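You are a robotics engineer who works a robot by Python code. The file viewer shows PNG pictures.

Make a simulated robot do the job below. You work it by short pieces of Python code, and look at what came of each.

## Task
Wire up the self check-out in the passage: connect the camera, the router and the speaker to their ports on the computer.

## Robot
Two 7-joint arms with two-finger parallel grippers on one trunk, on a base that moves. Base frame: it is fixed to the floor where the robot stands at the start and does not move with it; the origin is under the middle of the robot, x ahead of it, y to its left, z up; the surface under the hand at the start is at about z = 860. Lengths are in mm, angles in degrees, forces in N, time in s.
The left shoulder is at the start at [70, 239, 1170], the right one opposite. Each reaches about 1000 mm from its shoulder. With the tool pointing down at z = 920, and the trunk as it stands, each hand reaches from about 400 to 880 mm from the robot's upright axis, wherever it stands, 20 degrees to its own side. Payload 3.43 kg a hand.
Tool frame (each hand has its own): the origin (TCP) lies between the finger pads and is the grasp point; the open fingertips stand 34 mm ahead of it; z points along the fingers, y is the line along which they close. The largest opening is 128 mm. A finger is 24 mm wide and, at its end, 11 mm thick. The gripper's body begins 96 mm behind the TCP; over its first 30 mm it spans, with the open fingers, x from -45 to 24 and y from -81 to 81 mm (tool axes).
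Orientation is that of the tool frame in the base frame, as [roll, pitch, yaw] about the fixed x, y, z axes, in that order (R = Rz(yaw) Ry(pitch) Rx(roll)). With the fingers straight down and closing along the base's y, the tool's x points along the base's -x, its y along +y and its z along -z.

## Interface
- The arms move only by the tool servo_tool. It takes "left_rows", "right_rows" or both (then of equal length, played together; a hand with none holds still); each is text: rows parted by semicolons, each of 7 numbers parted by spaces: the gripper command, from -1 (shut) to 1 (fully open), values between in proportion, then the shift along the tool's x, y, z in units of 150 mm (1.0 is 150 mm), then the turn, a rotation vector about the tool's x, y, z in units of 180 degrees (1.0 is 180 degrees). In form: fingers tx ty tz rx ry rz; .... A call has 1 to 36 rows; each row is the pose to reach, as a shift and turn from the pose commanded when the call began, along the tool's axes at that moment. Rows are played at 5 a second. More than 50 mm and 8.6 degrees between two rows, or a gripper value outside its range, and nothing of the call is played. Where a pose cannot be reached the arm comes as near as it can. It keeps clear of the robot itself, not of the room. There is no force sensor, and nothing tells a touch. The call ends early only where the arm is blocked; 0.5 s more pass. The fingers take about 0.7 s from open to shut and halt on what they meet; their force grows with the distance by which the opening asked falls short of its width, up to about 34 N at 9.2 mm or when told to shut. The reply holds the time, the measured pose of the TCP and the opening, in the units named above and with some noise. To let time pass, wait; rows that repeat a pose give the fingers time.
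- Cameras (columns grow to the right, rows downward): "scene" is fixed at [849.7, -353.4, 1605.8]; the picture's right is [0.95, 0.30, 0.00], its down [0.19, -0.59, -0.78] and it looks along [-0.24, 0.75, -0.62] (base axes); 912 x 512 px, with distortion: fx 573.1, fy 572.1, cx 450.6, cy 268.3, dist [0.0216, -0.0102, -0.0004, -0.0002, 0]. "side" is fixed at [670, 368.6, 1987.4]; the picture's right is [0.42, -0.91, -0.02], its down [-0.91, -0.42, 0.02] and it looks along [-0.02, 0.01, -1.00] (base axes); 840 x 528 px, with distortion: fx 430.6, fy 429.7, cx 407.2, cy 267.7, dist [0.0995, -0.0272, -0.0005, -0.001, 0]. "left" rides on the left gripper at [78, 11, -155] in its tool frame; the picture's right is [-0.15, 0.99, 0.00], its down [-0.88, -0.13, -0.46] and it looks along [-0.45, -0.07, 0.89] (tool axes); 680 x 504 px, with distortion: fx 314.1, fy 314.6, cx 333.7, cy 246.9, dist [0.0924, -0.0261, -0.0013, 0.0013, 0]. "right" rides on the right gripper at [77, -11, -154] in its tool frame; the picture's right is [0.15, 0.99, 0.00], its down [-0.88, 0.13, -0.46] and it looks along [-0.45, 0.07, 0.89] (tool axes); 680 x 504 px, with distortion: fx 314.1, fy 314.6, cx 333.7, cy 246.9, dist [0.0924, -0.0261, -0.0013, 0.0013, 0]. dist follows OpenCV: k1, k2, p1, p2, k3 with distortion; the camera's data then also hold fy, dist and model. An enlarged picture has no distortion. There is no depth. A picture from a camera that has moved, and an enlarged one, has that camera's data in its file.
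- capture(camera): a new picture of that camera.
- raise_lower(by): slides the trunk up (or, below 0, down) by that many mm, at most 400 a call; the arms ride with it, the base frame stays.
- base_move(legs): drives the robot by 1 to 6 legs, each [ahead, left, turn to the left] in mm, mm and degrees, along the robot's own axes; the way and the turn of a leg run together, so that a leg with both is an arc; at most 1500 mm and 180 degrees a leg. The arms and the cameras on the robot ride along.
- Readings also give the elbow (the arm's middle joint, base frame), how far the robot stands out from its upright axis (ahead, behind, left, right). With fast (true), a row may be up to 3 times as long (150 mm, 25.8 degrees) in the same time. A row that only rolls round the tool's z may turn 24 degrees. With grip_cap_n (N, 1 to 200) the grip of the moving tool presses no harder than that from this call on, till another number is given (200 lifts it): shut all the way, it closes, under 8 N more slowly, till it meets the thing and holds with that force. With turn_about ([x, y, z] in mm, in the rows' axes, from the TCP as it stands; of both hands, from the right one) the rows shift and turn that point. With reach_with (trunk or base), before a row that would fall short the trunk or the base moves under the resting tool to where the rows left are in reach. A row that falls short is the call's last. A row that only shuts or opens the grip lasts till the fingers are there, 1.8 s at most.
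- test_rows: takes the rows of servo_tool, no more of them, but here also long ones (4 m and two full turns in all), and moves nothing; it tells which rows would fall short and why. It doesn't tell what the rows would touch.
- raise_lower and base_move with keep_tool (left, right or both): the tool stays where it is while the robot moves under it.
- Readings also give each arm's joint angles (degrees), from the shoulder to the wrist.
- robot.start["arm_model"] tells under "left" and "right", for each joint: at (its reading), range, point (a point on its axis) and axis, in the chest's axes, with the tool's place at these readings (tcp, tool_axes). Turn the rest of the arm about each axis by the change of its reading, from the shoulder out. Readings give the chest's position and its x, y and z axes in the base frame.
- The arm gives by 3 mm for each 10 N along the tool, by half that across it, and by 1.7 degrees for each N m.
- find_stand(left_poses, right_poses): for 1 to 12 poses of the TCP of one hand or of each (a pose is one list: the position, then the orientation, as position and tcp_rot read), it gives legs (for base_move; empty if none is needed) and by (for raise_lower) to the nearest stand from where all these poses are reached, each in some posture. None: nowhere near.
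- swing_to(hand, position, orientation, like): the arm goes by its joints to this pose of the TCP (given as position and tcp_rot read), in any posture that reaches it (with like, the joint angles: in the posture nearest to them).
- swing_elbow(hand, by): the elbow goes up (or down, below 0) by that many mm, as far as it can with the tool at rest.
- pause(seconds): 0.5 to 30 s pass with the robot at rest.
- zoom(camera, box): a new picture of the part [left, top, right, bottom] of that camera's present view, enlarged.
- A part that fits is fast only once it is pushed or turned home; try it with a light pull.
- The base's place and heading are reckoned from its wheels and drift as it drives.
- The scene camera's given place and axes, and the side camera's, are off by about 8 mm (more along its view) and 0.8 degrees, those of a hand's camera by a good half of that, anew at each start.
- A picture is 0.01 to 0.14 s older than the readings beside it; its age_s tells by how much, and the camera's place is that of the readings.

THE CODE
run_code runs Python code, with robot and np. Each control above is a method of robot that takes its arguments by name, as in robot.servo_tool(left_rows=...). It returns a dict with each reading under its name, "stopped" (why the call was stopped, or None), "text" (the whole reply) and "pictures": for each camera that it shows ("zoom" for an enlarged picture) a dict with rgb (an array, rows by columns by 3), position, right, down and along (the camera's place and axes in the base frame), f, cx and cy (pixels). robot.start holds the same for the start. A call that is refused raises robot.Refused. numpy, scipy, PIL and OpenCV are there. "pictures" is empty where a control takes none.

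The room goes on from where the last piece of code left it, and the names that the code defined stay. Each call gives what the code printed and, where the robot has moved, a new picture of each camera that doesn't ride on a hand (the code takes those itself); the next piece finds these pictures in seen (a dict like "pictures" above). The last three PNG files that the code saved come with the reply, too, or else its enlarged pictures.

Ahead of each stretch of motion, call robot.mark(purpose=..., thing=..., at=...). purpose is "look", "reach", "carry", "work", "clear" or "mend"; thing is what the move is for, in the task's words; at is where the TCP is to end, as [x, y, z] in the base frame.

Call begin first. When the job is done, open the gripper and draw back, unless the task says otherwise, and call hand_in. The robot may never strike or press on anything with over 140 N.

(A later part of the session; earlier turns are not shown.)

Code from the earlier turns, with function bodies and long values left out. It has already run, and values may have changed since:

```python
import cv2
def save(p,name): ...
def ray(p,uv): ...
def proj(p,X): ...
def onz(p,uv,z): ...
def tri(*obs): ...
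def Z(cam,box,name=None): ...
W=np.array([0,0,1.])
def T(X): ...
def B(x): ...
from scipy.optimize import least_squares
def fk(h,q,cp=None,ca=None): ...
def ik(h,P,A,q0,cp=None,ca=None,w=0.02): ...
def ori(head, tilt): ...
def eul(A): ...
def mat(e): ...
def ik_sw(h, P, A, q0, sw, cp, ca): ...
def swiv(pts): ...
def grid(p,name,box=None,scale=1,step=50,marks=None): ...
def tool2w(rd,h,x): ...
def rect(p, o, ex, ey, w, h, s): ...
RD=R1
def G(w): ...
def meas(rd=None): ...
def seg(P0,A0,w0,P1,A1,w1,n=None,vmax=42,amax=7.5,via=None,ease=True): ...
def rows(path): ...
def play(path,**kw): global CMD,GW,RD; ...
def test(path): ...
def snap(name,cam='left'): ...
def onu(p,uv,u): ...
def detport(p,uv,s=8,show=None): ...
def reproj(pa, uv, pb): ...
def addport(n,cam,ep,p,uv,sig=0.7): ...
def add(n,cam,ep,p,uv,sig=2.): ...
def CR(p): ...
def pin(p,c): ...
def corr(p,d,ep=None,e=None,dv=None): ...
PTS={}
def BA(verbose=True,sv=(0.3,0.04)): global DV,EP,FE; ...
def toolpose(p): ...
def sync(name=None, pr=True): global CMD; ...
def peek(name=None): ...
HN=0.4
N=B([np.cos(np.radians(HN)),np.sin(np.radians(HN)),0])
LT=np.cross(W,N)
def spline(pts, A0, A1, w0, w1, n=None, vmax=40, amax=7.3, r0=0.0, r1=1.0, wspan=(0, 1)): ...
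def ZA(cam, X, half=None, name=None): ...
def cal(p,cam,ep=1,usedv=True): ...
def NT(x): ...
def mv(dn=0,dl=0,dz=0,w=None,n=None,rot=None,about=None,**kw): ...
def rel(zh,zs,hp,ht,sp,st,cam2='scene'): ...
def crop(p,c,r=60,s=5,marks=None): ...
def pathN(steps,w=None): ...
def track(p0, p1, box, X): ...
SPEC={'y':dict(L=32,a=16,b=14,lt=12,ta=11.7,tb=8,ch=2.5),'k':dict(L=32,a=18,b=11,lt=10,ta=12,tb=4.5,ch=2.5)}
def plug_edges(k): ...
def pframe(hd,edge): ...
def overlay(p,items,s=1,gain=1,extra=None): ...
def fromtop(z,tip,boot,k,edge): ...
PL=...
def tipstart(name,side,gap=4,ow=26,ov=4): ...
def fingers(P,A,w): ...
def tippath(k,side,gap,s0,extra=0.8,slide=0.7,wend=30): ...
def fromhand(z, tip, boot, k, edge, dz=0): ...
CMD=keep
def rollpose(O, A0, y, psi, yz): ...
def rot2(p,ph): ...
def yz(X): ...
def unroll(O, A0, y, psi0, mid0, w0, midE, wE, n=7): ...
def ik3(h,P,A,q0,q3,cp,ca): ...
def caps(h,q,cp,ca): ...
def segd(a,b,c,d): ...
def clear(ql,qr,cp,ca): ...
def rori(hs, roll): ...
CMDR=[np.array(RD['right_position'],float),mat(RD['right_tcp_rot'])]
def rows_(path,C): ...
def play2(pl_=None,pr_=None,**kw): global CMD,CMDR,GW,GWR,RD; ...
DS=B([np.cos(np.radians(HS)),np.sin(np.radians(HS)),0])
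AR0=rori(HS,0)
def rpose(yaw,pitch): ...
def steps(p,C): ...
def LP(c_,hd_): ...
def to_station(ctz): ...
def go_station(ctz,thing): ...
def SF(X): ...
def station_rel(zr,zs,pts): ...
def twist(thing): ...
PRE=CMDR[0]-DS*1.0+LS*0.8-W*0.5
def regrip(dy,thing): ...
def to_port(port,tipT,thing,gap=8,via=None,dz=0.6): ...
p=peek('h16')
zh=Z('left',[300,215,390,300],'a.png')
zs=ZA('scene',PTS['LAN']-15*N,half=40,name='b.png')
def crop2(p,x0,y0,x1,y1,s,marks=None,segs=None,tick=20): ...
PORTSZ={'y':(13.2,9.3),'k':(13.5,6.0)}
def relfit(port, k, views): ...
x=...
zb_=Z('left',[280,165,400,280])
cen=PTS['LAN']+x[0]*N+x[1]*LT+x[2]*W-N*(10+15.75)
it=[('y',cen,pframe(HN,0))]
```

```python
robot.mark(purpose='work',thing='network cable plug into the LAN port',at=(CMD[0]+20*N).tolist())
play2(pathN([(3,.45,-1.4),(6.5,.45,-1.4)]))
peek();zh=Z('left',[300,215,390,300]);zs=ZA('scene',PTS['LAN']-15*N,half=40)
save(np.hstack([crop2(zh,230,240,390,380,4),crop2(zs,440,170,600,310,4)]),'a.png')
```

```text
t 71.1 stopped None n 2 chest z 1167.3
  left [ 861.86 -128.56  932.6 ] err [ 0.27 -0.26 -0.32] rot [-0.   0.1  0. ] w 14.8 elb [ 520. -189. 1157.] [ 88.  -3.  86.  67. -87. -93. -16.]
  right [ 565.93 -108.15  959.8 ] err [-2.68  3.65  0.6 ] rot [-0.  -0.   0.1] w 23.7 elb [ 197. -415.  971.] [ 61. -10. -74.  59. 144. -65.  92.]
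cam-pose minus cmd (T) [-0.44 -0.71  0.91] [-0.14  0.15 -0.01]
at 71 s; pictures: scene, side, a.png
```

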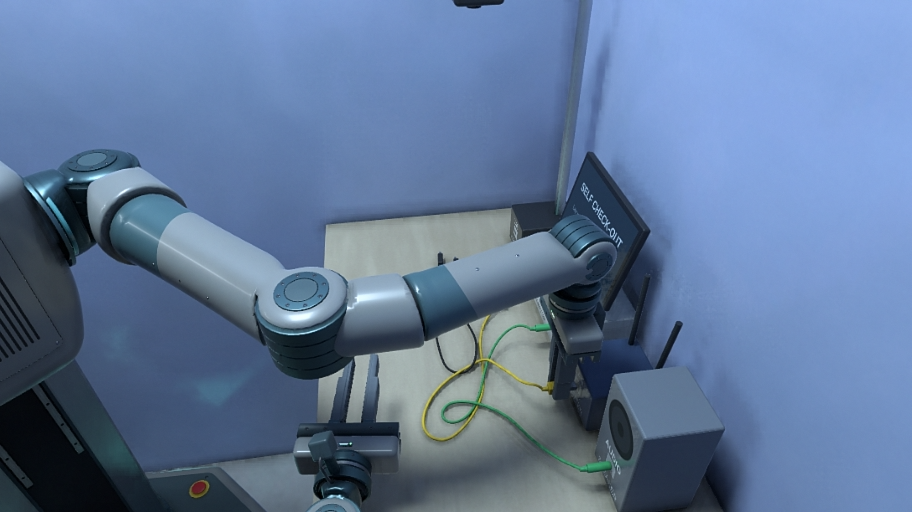

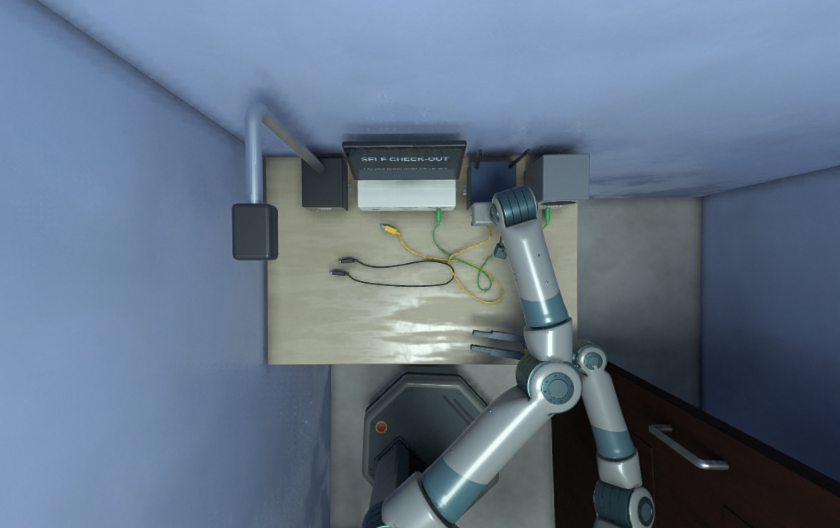

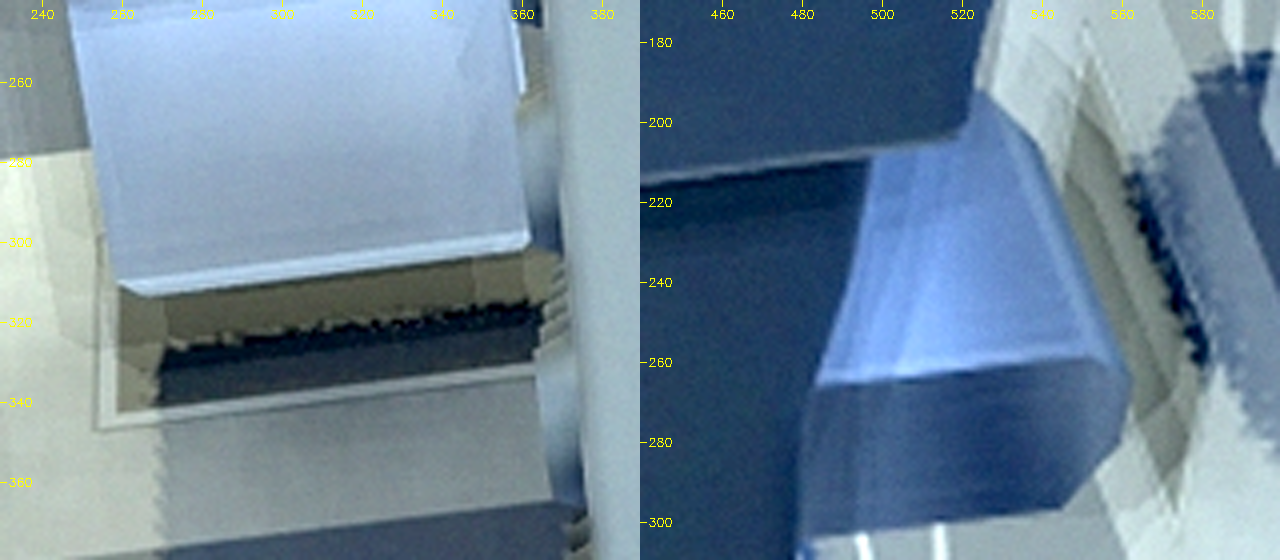

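```python
LANsc={'tf':(551.5,183),'tn':(582,255),'bn':(573.5,297),'bf':(544,224)}
x=relfit('LAN','y',[(zh,'left',{'tn':(258.5,342.5)},{'tn':(258,310)}),(zs,'scene',LANsc,{'tn':(552,258.5),'bn':(545,296.5)})])
assert abs(x[1])<1 and abs(x[2])<1
def push(x,k,port,over=3.5):
    D=-x[0]+SPEC[k]['lt']-SPEC[k]['ch'];l_,z_=-x[1]*.8,-x[2]*.8
    st=[1.0,3.5]+list(np.linspace(3.5,D+over,5)[1:]);print('travel to stop',D)
    play2(pathN([(a,l_,z_) for a in st]));return D
zs_pre=zs;D=push(x,'y','LAN')
peek();zs_0=ZA('scene',PTS['LAN']-15*N,half=40,name='a.png');zb_=Z('left',[280,165,400,280],'b.png')
print('plug',track(zs_pre,zs_0,(150,245,255,355),PTS['LAN']-45*N),'finger',track(zs_pre,zs_0,(280,375,460,425),PTS['LAN']-25*N))
```

```text
chamfer ring minus port (N,L,Z) [-3.95 -0.24  0.16] res mm [-0.03 -0.09  0.1  -0.08 -0.02  0.03]
travel to stop 13.949113225111137
t 72.9 stopped None n 6 chest z 1167.3
  left [ 876.67 -128.69  932.8 ] err [-2.37 -0.7   0.01] rot [-0.   0.6  0.1] w 14.8 elb [ 540. -178. 1158.] [ 88.   0.  86.  61. -87. -93. -14.]
  right [ 565.62 -108.34  960.3 ] err [-2.99  3.46  1.1 ] rot [-0.04 -0.09  0.2 ] w 23.7 elb [ 201. -413.  972.] [ 61. -10. -74.  59. 144. -66.  91.]
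cam-pose minus cmd (T) [-2.   -1.46  1.35] [-0.11  0.58 -0.02]
plug along 14.02 mm, across -0.18 mm, match 0.99 finger along 13.30 mm, across -0.96 mm, match 0.82
at 73 s; pictures: scene, side, a.png, b.png
```

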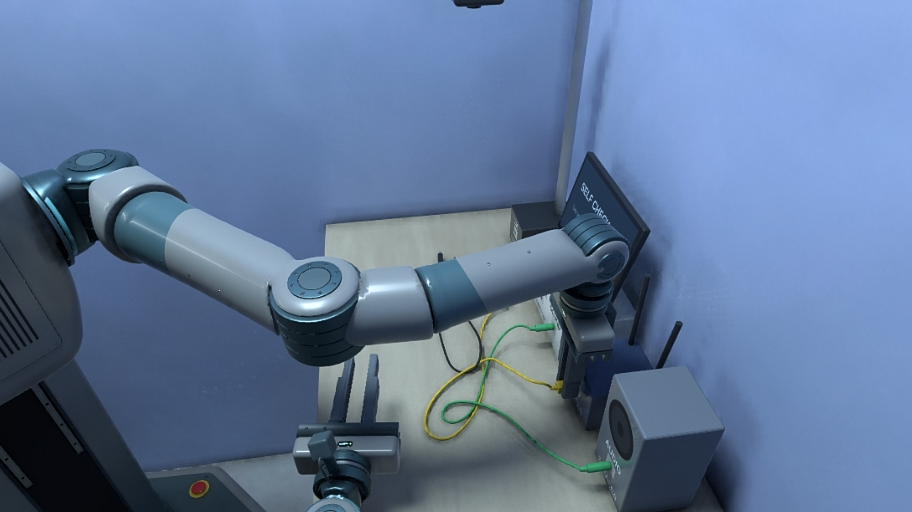

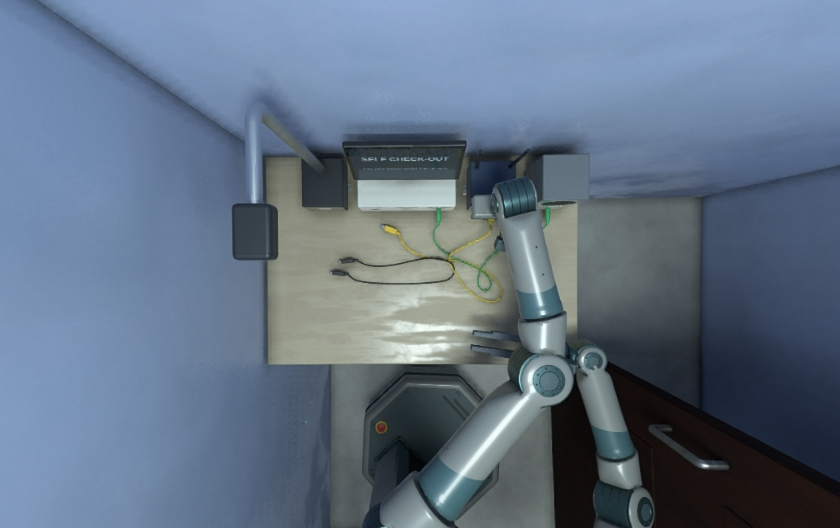

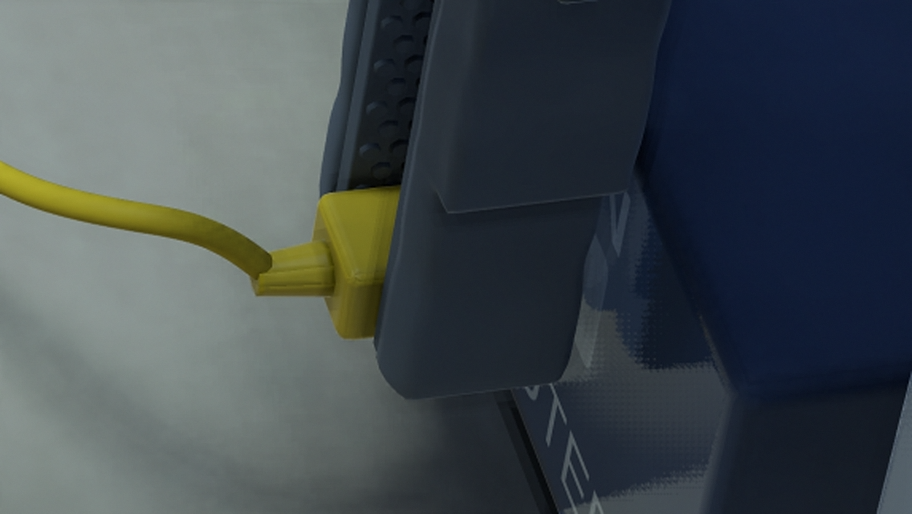

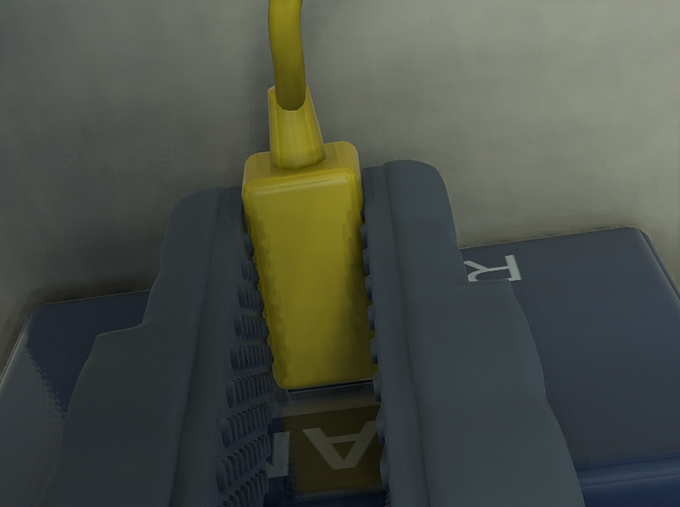

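```python
play2(pathN([(2,0,0)]))
zs_1=ZA('scene',PTS['LAN']-15*N,half=40);zb_=Z('left',[315,235,375,280],'b.png')
print('plug',track(zs_0,zs_1,(255,235,365,345),PTS['LAN']-35*N))
```

```text
t 73.6 stopped None n 1 chest z 1167.2
  left [ 878.78 -128.89  932.3 ] err [-2.26 -0.91 -0.49] rot [-0.01  0.9   0.1 ] w 14.8 elb [ 541. -172. 1159.] [ 88.   1.  86.  60. -87. -93. -13.]
  right [ 566.09 -109.22  959.3 ] err [-2.51  2.58  0.1 ] rot [-0.09 -0.18  0.3 ] w 23.7 elb [ 199. -414.  972.] [ 61. -10. -74.  59. 144. -66.  91.]
plug along 1.46 mm, across -0.04 mm, match 1.00
at 74 s; pictures: scene, side, b.png
```

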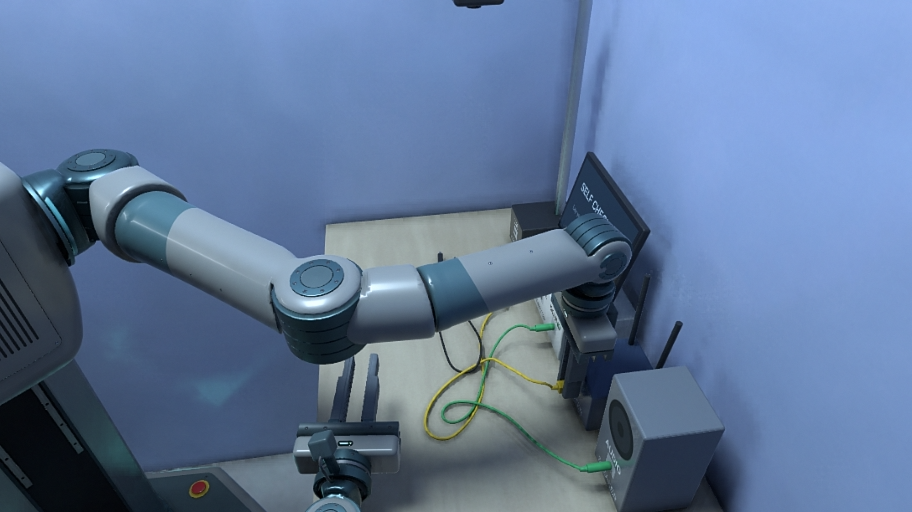

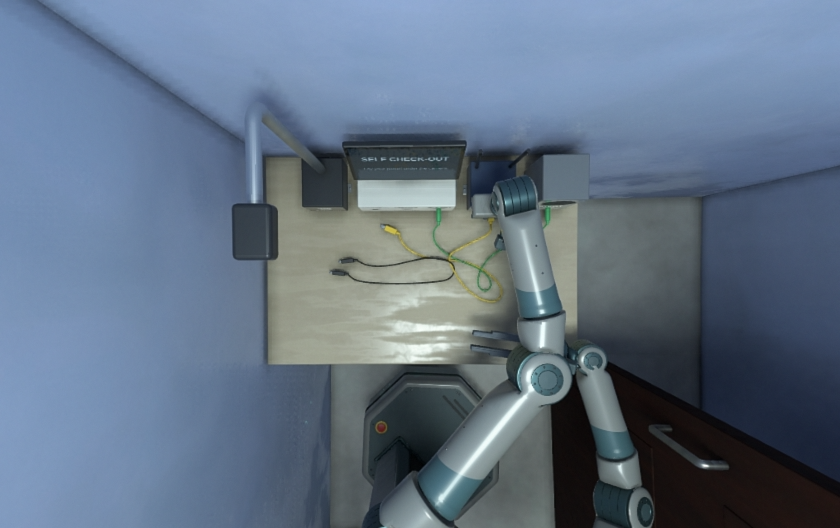

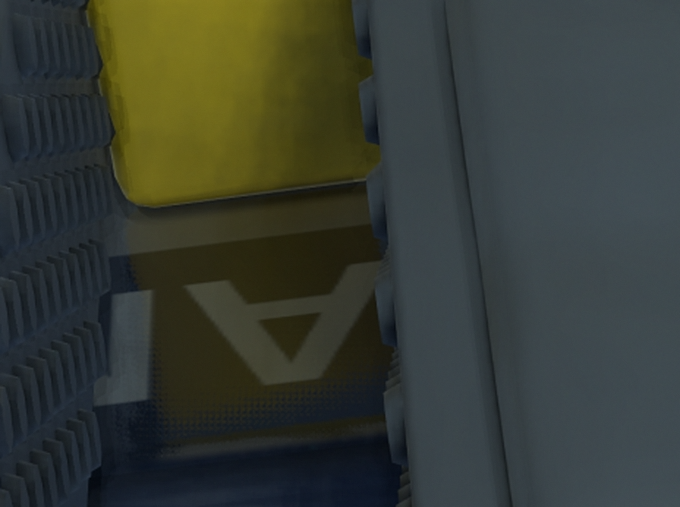

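```python
play2(pathN([(2,0,0)]))
zs_2=ZA('scene',PTS['LAN']-15*N,half=40,name='a.png');zb_=Z('left',[315,235,375,280],'b.png')
print('plug',track(zs_1,zs_2,(265,235,375,345),PTS['LAN']-35*N))
```

```text
t 74.1 stopped None n 1 chest z 1166.8
  left [ 878.87 -128.93  932.4 ] err [-4.17 -0.97 -0.39] rot [-0.01  1.1   0.1 ] w 14.8 elb [ 547. -171. 1160.] [ 88.   1.  86.  59. -87. -93. -13.]
  right [ 566.57 -110.33  961.1 ] err [-2.03  1.47  1.9 ] rot [-0.08 -0.19  0.1 ] w 23.7 elb [ 199. -414.  972.] [ 61. -10. -74.  58. 144. -66.  91.]
plug along 0.03 mm, across -0.04 mm, match 1.00
at 74 s; pictures: scene, side, a.png, b.png
```

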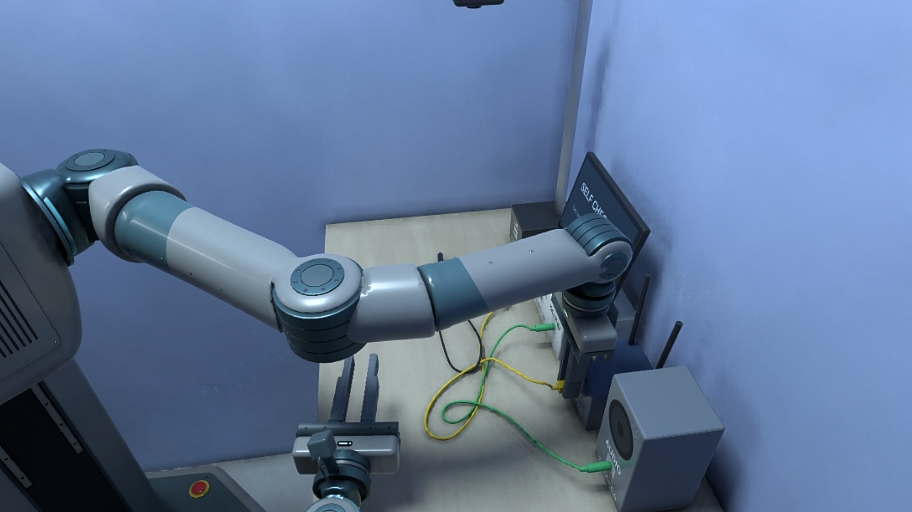

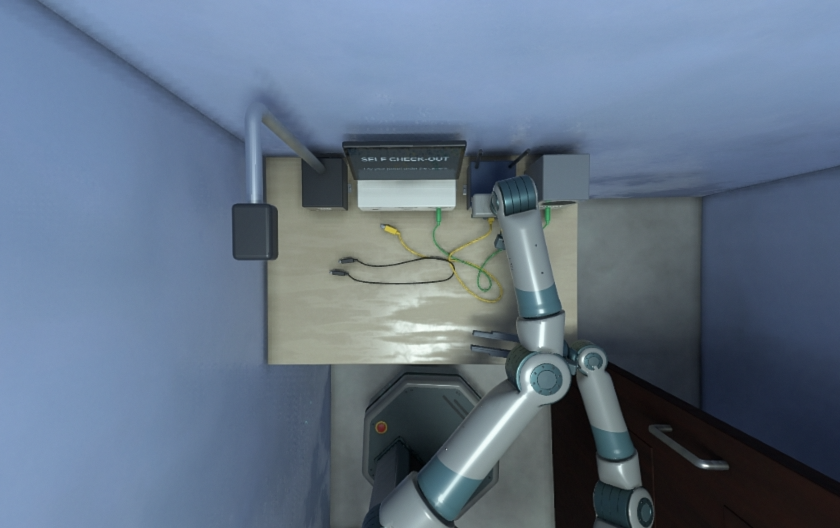

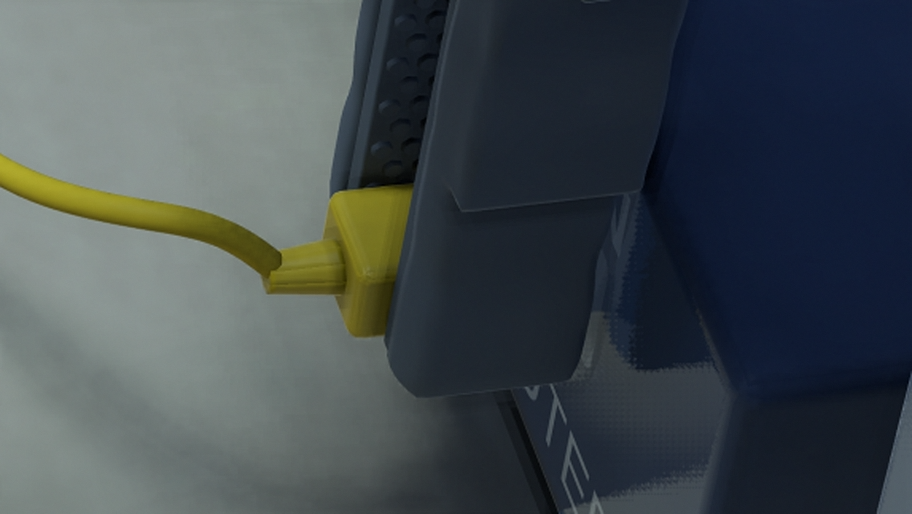

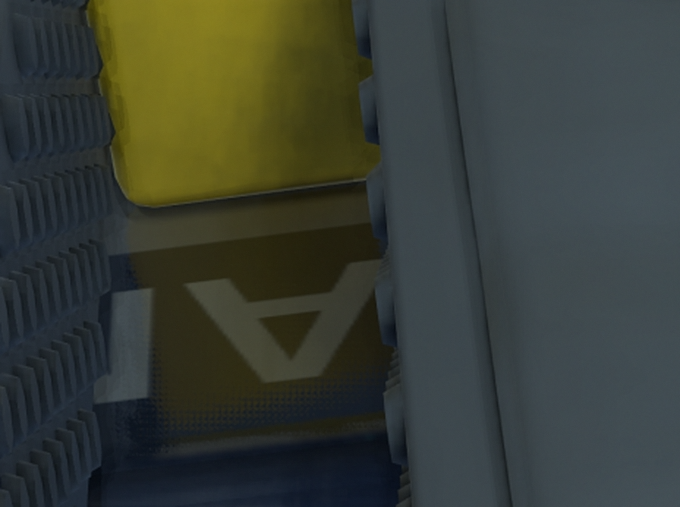

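```python
play2(pathN([(-4,0,0),(-7.1,0,0)]))
zs_3=ZA('scene',PTS['LAN']-15*N,half=40)
print('plug',track(zs_2,zs_3,(265,235,375,345),PTS['LAN']-35*N))
zy_sd=ZA('side',PL['yA'][0],half=35,name='a.png')
g1=ZA('side',PTS['SND']-20*N,half=30);g2=ZA('side',PTS['AUD']-20*N,half=30)
ims=[]
for g,n in ((g1,'SND'),(g2,'AUD')):
    ims.append(rect(cal(g,'side'),PTS[n]-20*N,-LT,N,40,70,8))
for n in ('SND','AUD'):
    g=ZA('scene',PTS[n]-20*N,half=40);c_=cal(g,'scene');v=(PTS[n]-c_['position']);e=np.cross(v,N);e/=np.linalg.norm(e)
    ims.append(rect(c_,PTS[n]-20*N,e,N,40,70,8))
im=np.hstack(ims)
for k in (0,-32,-42): im[int((15-k)*8),::4]=(255,0,0)
save(im,'b.png')
```

```text
t 75.0 stopped None n 2 chest z 1170.4
  left [ 878.37 -128.82  931.9 ] err [ 2.44 -0.8  -0.89] rot [-0.2 -0.   0. ] w 14.8 elb [ 537. -180. 1162.] [ 88.  -0.  87.  62. -87. -92. -14.]
  right [ 568.65 -109.41  958.2 ] err [ 0.04  2.39 -1.  ] rot [-0.06 -0.08  0.1 ] w 23.7 elb [ 198. -411.  970.] [ 60. -10. -73.  58. 142. -66.  92.]
plug along -0.08 mm, across 0.49 mm, match 0.99
at 75 s; pictures: scene, side, a.png, b.png
```

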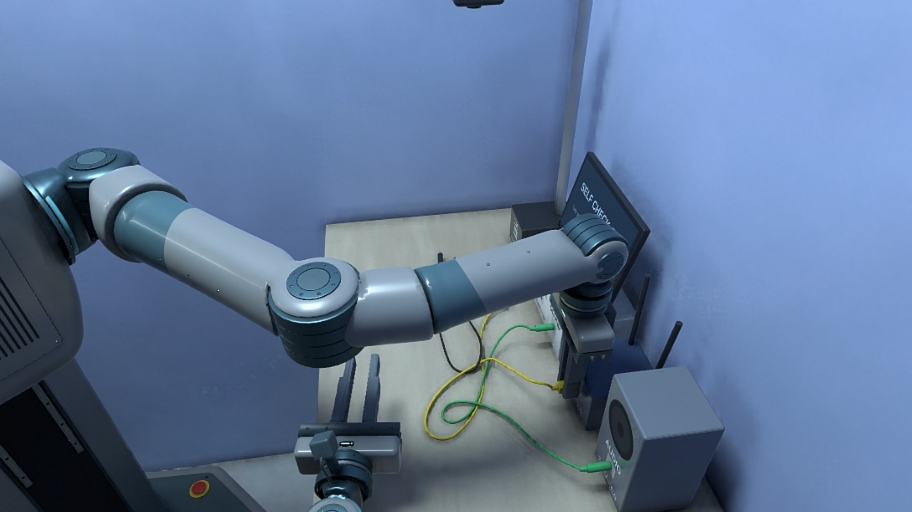

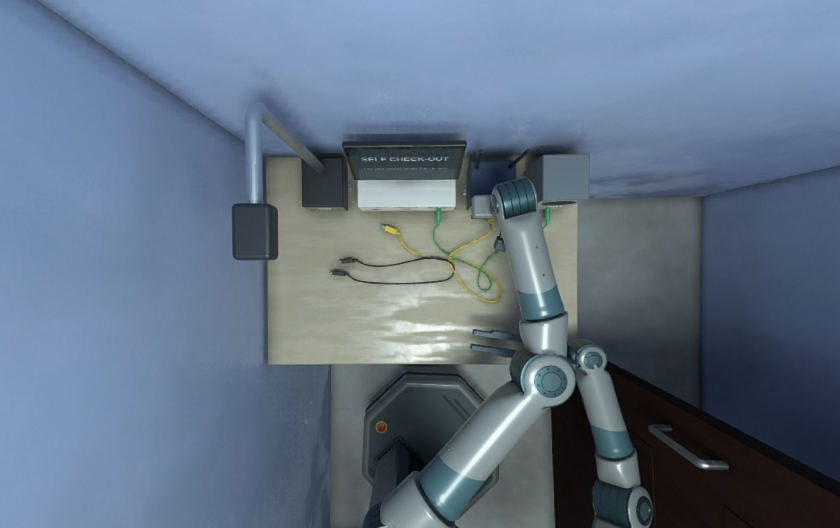

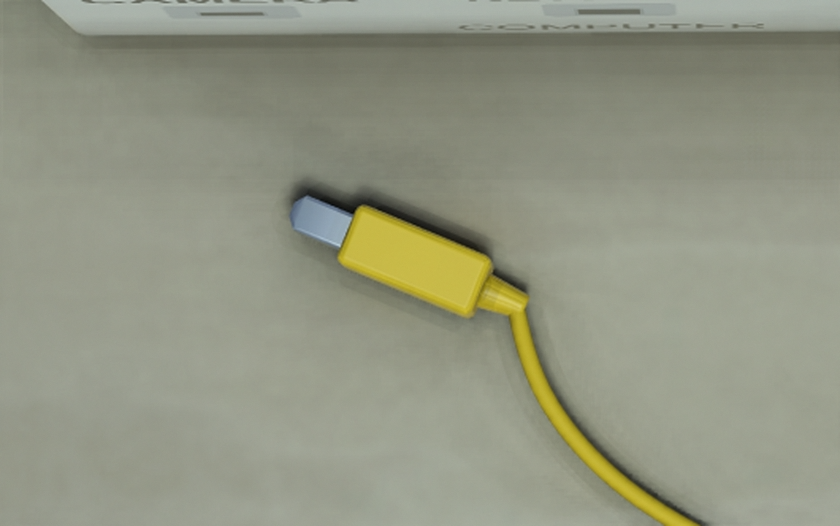

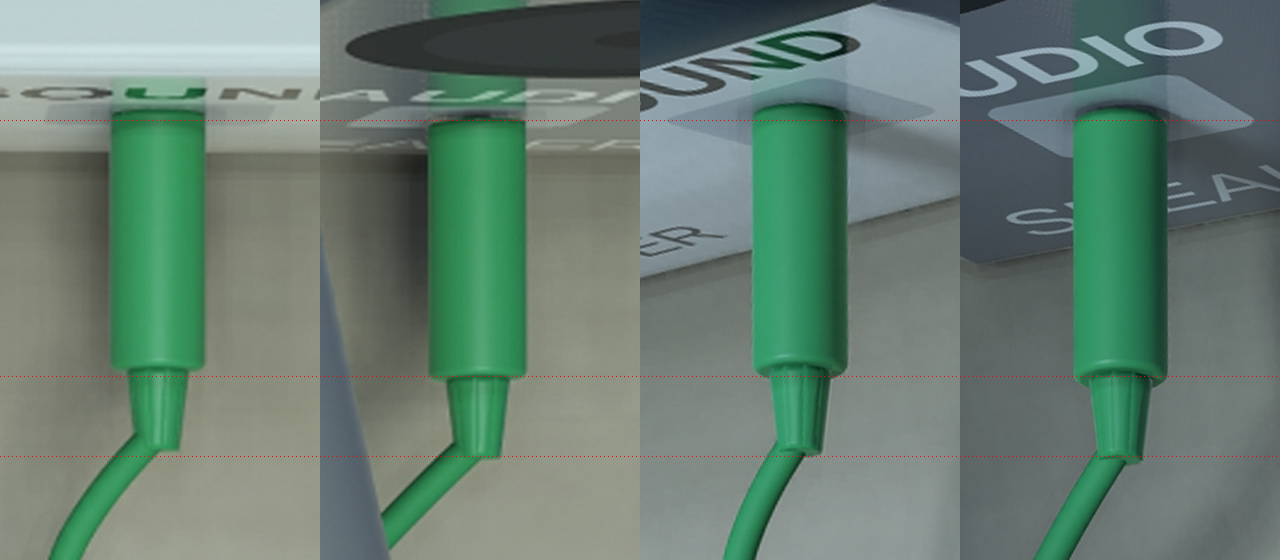

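```python
ims=[];ims2=[]
for n in ('SND','AUD'):
    g=ZA('left',PTS[n]-15*N,half=45);c_=cal(g,'left')
    ims.append(rect(c_,PTS[n],-LT,W,44,40,12))
    v=(PTS[n]-c_['position']);e=np.cross(v,N);e/=np.linalg.norm(e);ims2.append(rect(c_,PTS[n]-15*N,e,N,44,60,12))
save(np.clip(np.vstack([np.hstack(ims),np.hstack(ims2)])*1.25,0,255).astype(np.uint8),'a.png')
ims=[]
for n in ('SND','AUD'):
    g=ZA('side',PTS[n]-5*N,half=20);ims.append(rect(cal(g,'side'),PTS[n]-3*N,-LT,N,36,24,16))
save(np.hstack(ims),'b.png')
```

```text
at 75 s; pictures: a.png, b.png
```

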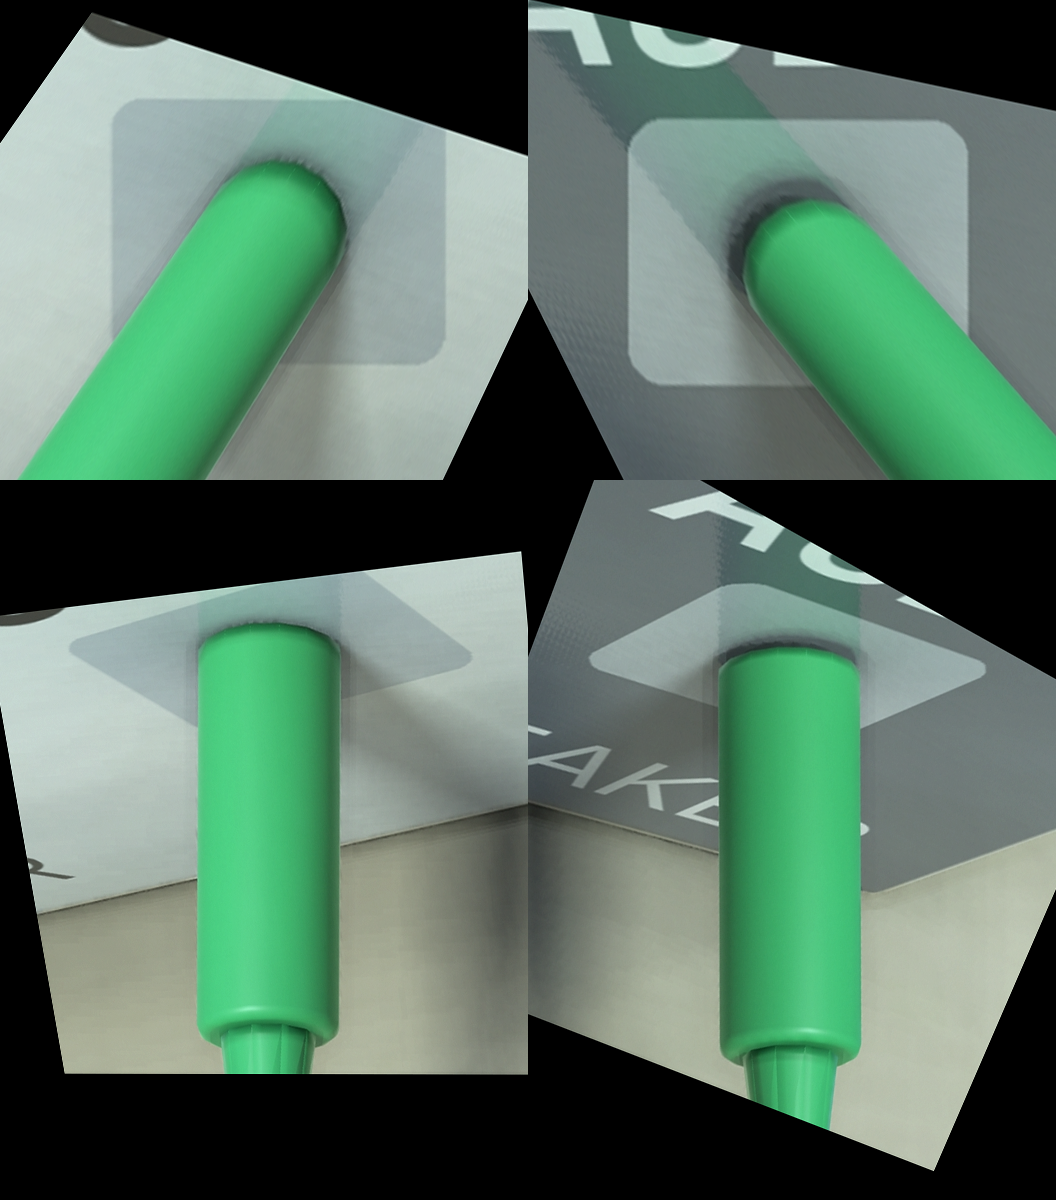

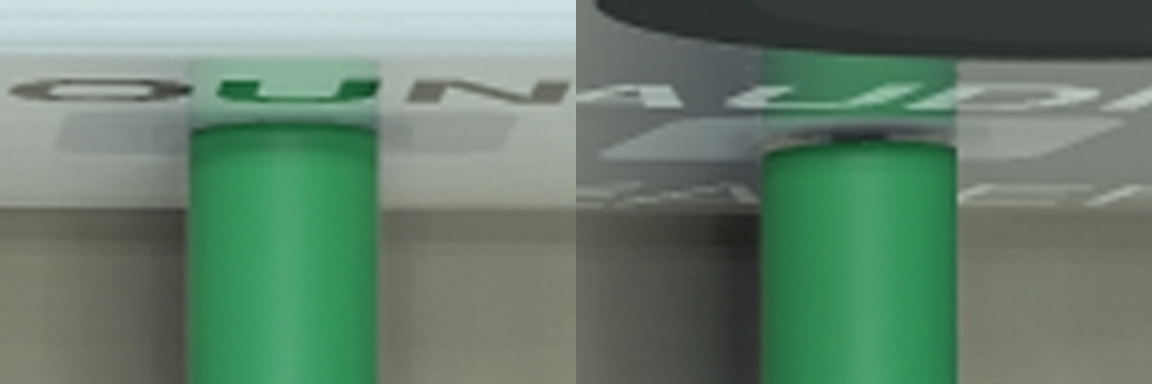

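```python
P0,A0=CMD
robot.mark(purpose='clear',thing='network cable plug in the LAN port',at=(P0+W*30).tolist())
A1=ori(HN,20);P1=PTS['AUD']+W*0.7+12.0*N-A1@np.array([-27.03,0,42.46])+LT*0.8
path=[(P0,A0,32)]+spline([P0,P0+W*60-N*12,P1+W*75-N*25,P1+W*30-N*8,P1],A0,A1,32,30,r0=0.05,r1=0.55,vmax=25,amax=6)
print(steps(path,CMD));t=robot.test_rows(left_rows=rows_(path,CMD))['text'];print(t)
# the gripper's front corners against the speaker's face
print(max(max((P+A@np.array(c)-PTS['AUD'])@N for c in ([-45,0,-96],[-45,0,-150],[-24,-63,-96])) for P,A,w in path if T(P)[1]<-140))
assert t=='every row is in reach'
play2(path[:1])
robot.mark(purpose='mend',thing='speaker cable plug in the AUDIO port',at=P1.tolist())
play2(path[1:])
p=peek('h17');zh=Z('left',[275,150,395,270],'a.png');zs_0=ZA('scene',PTS['AUD']-10*N,half=40,name='b.png');ZA('scene',PTS['LAN']-15*N,half=40,name='c.png');
```

```text
(np.float64(23.491918730019897), np.float64(4.722550177095633))
every row is in reach
8.611287156628073
t 75.6 stopped None n 1 chest z 1170.4
  left [ 876.9  -128.91  930.4 ] err [ 0.96 -0.89 -2.39] rot [-0.2  0.1  0. ] w 31.8 elb [ 537. -180. 1161.] [ 88.  -0.  87.  62. -87. -92. -14.]
  right [ 566.74 -109.74  958.7 ] err [-1.87  2.06 -0.5 ] rot [-0.06 -0.08  0.2 ] w 23.7 elb [ 200. -408.  970.] [ 60. -10. -73.  59. 142. -66.  92.]
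t 78.3 stopped None n 11 chest z 1174.1
  left [ 865.34 -267.87  936.6 ] err [-0.1  -0.   -0.63] rot [ 0.  -0.1 -0. ] w 31.1 elb [ 445. -259. 1140.] [ 85. -16.  81.  68. -81. -74.  -4.]
  right [ 566.74 -109.74  958.8 ] err [-1.87  2.06 -0.4 ] rot [-0.05 -0.08  0.3 ] w 23.7 elb [ 202. -407.  976.] [ 60. -10. -73.  58. 142. -66.  91.]
cam-pose minus cmd (T) [ 0.61 -0.81  1.  ] [-0.1  -0.06 -0.02]
at 78 s; pictures: scene, side, a.png, b.png, c.png
```

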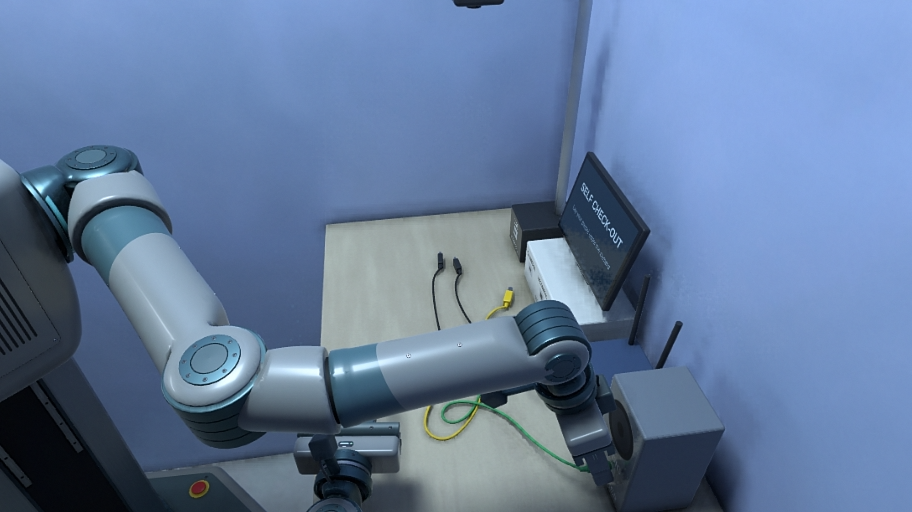

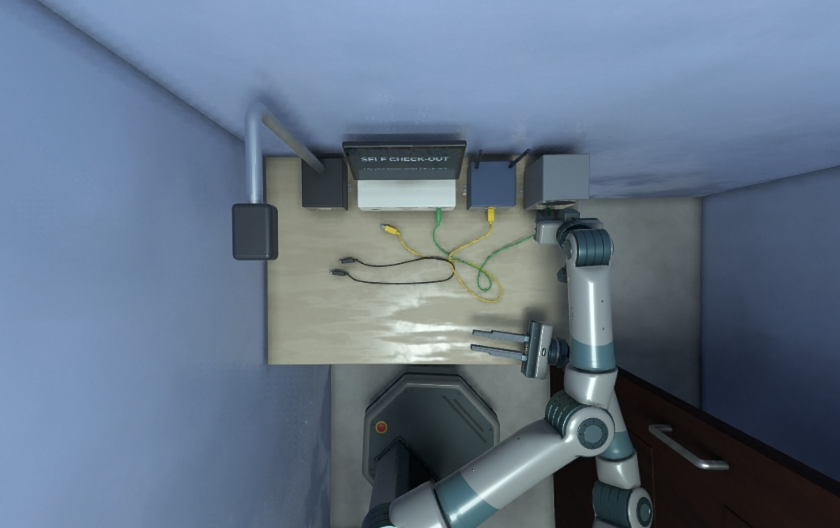

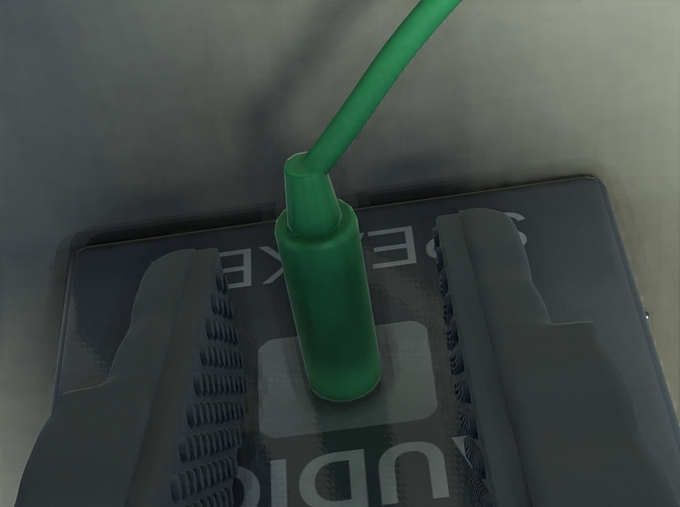

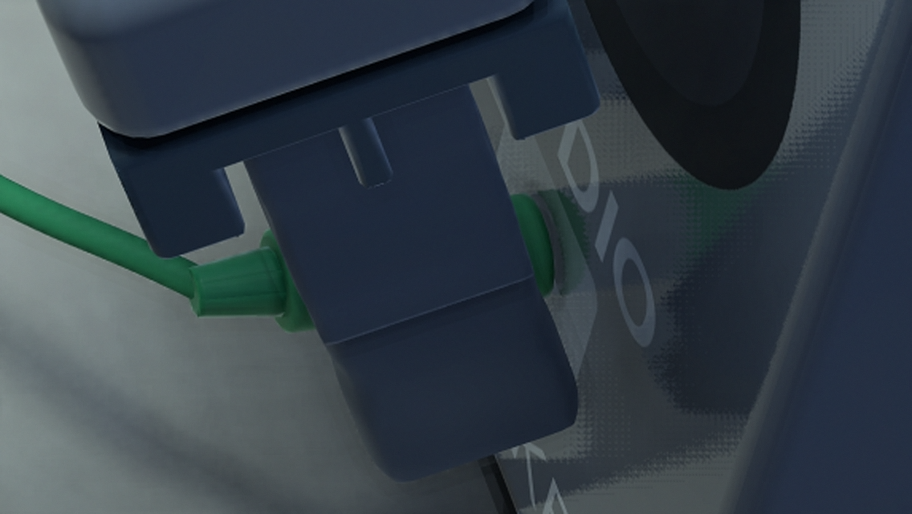

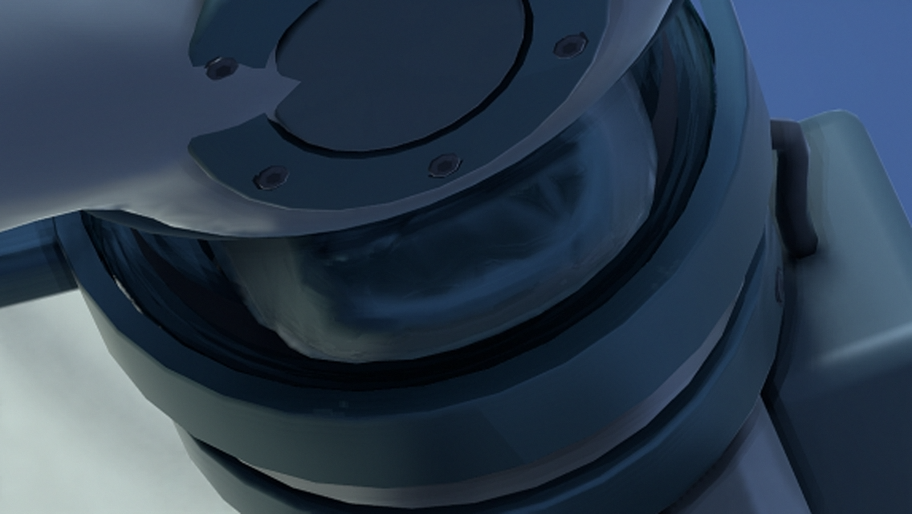

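```python
P=CMD[0]-LT*0.8
robot.mark(purpose='work',thing='speaker cable plug home in the AUDIO port',at=(P+N).tolist())
play2([(P,CMD[1],20),(P,CMD[1],0)])
play2(pathN([(2.5,0,0),(5,0,0),(7,0,0)]))
zs_1=ZA('scene',PTS['AUD']-10*N,half=40,name='a.png');zh=Z('left',[305,175,375,255],'b.png')
print('plug',track(zs_0,zs_1,(195,262,262,325),PTS['AUD']-35*N))
```

```text
t 79.3 stopped None n 2 chest z 1174.0
  left [ 866.59 -269.22  937.1 ] err [ 1.15 -0.55 -0.13] rot [ 0.09  0.   -0.07] w 10.1 elb [ 445. -255. 1142.] [ 85. -16.  81.  68. -81. -74.  -3.]
  right [ 566.87 -109.69  958.7 ] err [-1.74  2.11 -0.5 ] rot [-0.  -0.   0.1] w 23.7 elb [ 202. -407.  976.] [ 60. -10. -73.  58. 142. -66.  91.]
t 80.3 stopped None n 3 chest z 1174.6
  left [ 867.43 -268.84  936.4 ] err [-5.02 -0.22 -0.83] rot [0.28 0.9  0.2 ] w 10.1 elb [ 453. -252. 1141.] [ 85. -15.  81.  65. -82. -75.  -2.]
  right [ 564.56 -108.96  959.5 ] err [-4.04  2.84  0.3 ] rot [-0.08 -0.18  0.2 ] w 23.7 elb [ 200. -409.  974.] [ 60. -10. -73.  58. 142. -66.  91.]
plug along 2.87 mm, across 0.20 mm, match 0.90
at 80 s; pictures: scene, side, a.png, b.png
```

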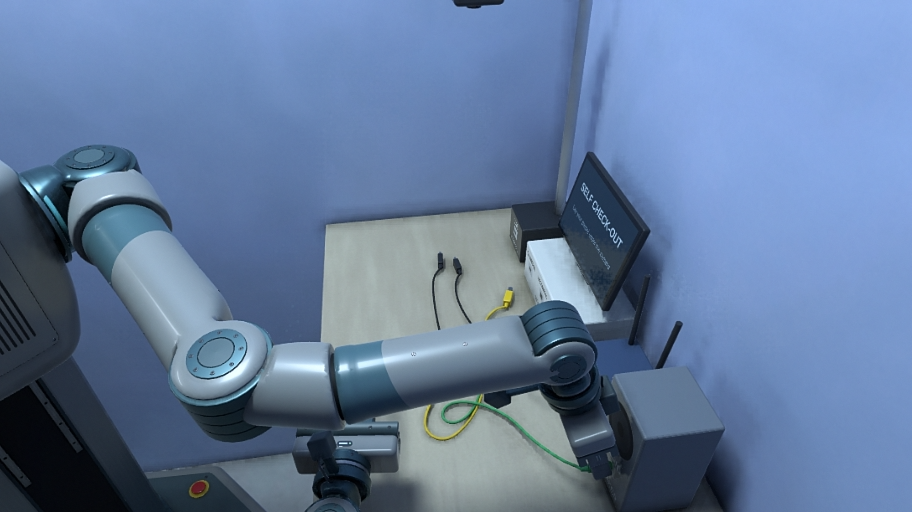

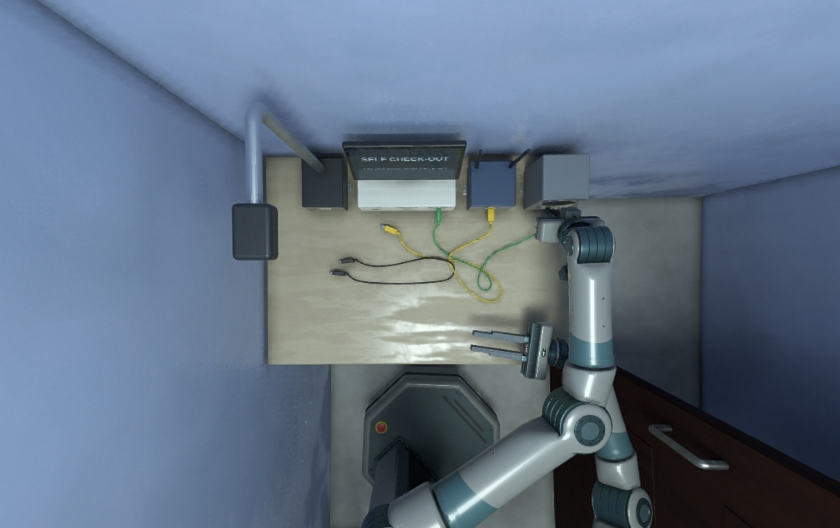

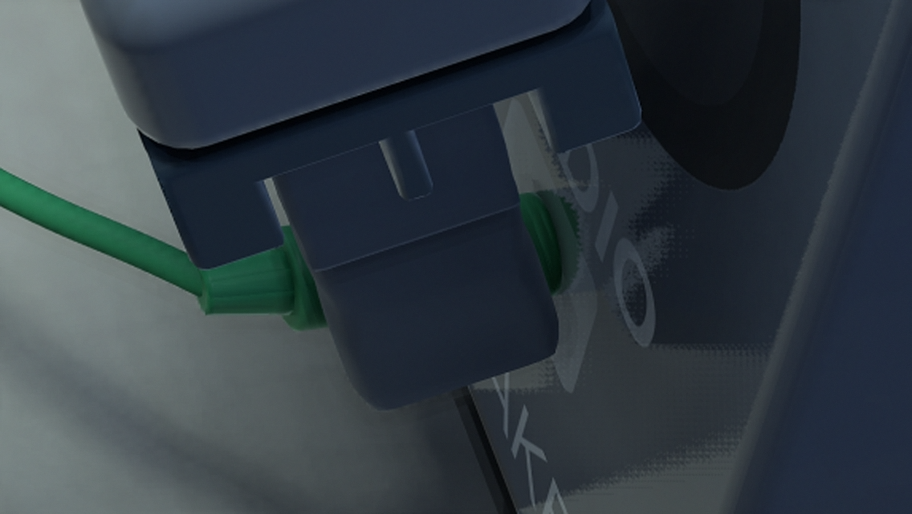

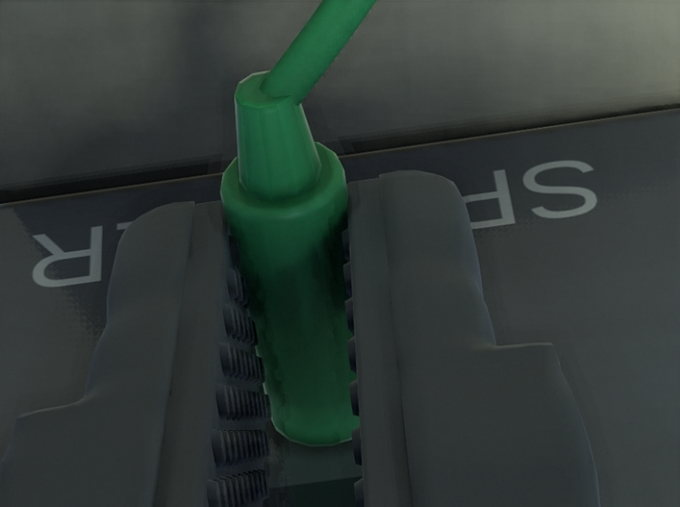

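```python
play2(pathN([(-4,0,0),(-7.2,0,0)]))
zs_2=ZA('scene',PTS['AUD']-10*N,half=40,name='a.png')
print('plug',track(zs_1,zs_2,(192,285,300,335),PTS['AUD']-35*N))
zy_sd=ZA('side',PL['yA'][0],half=35,name='b.png')
```

```text
t 81.2 stopped None n 2 chest z 1174.3
  left [ 866.59 -269.22  936.4 ] err [ 1.35 -0.55 -0.83] rot [-0.  -0.   0.1] w 10.1 elb [ 446. -255. 1140.] [ 85. -16.  81.  68. -81. -75.  -3.]
  right [ 567.45 -109.63  959.8 ] err [-1.16  2.17  0.6 ] rot [-0.06 -0.08  0.2 ] w 23.7 elb [ 199. -409.  972.] [ 60. -10. -73.  58. 142. -66.  92.]
plug along -0.16 mm, across 0.24 mm, match 1.00
at 81 s; pictures: scene, side, a.png, b.png
```

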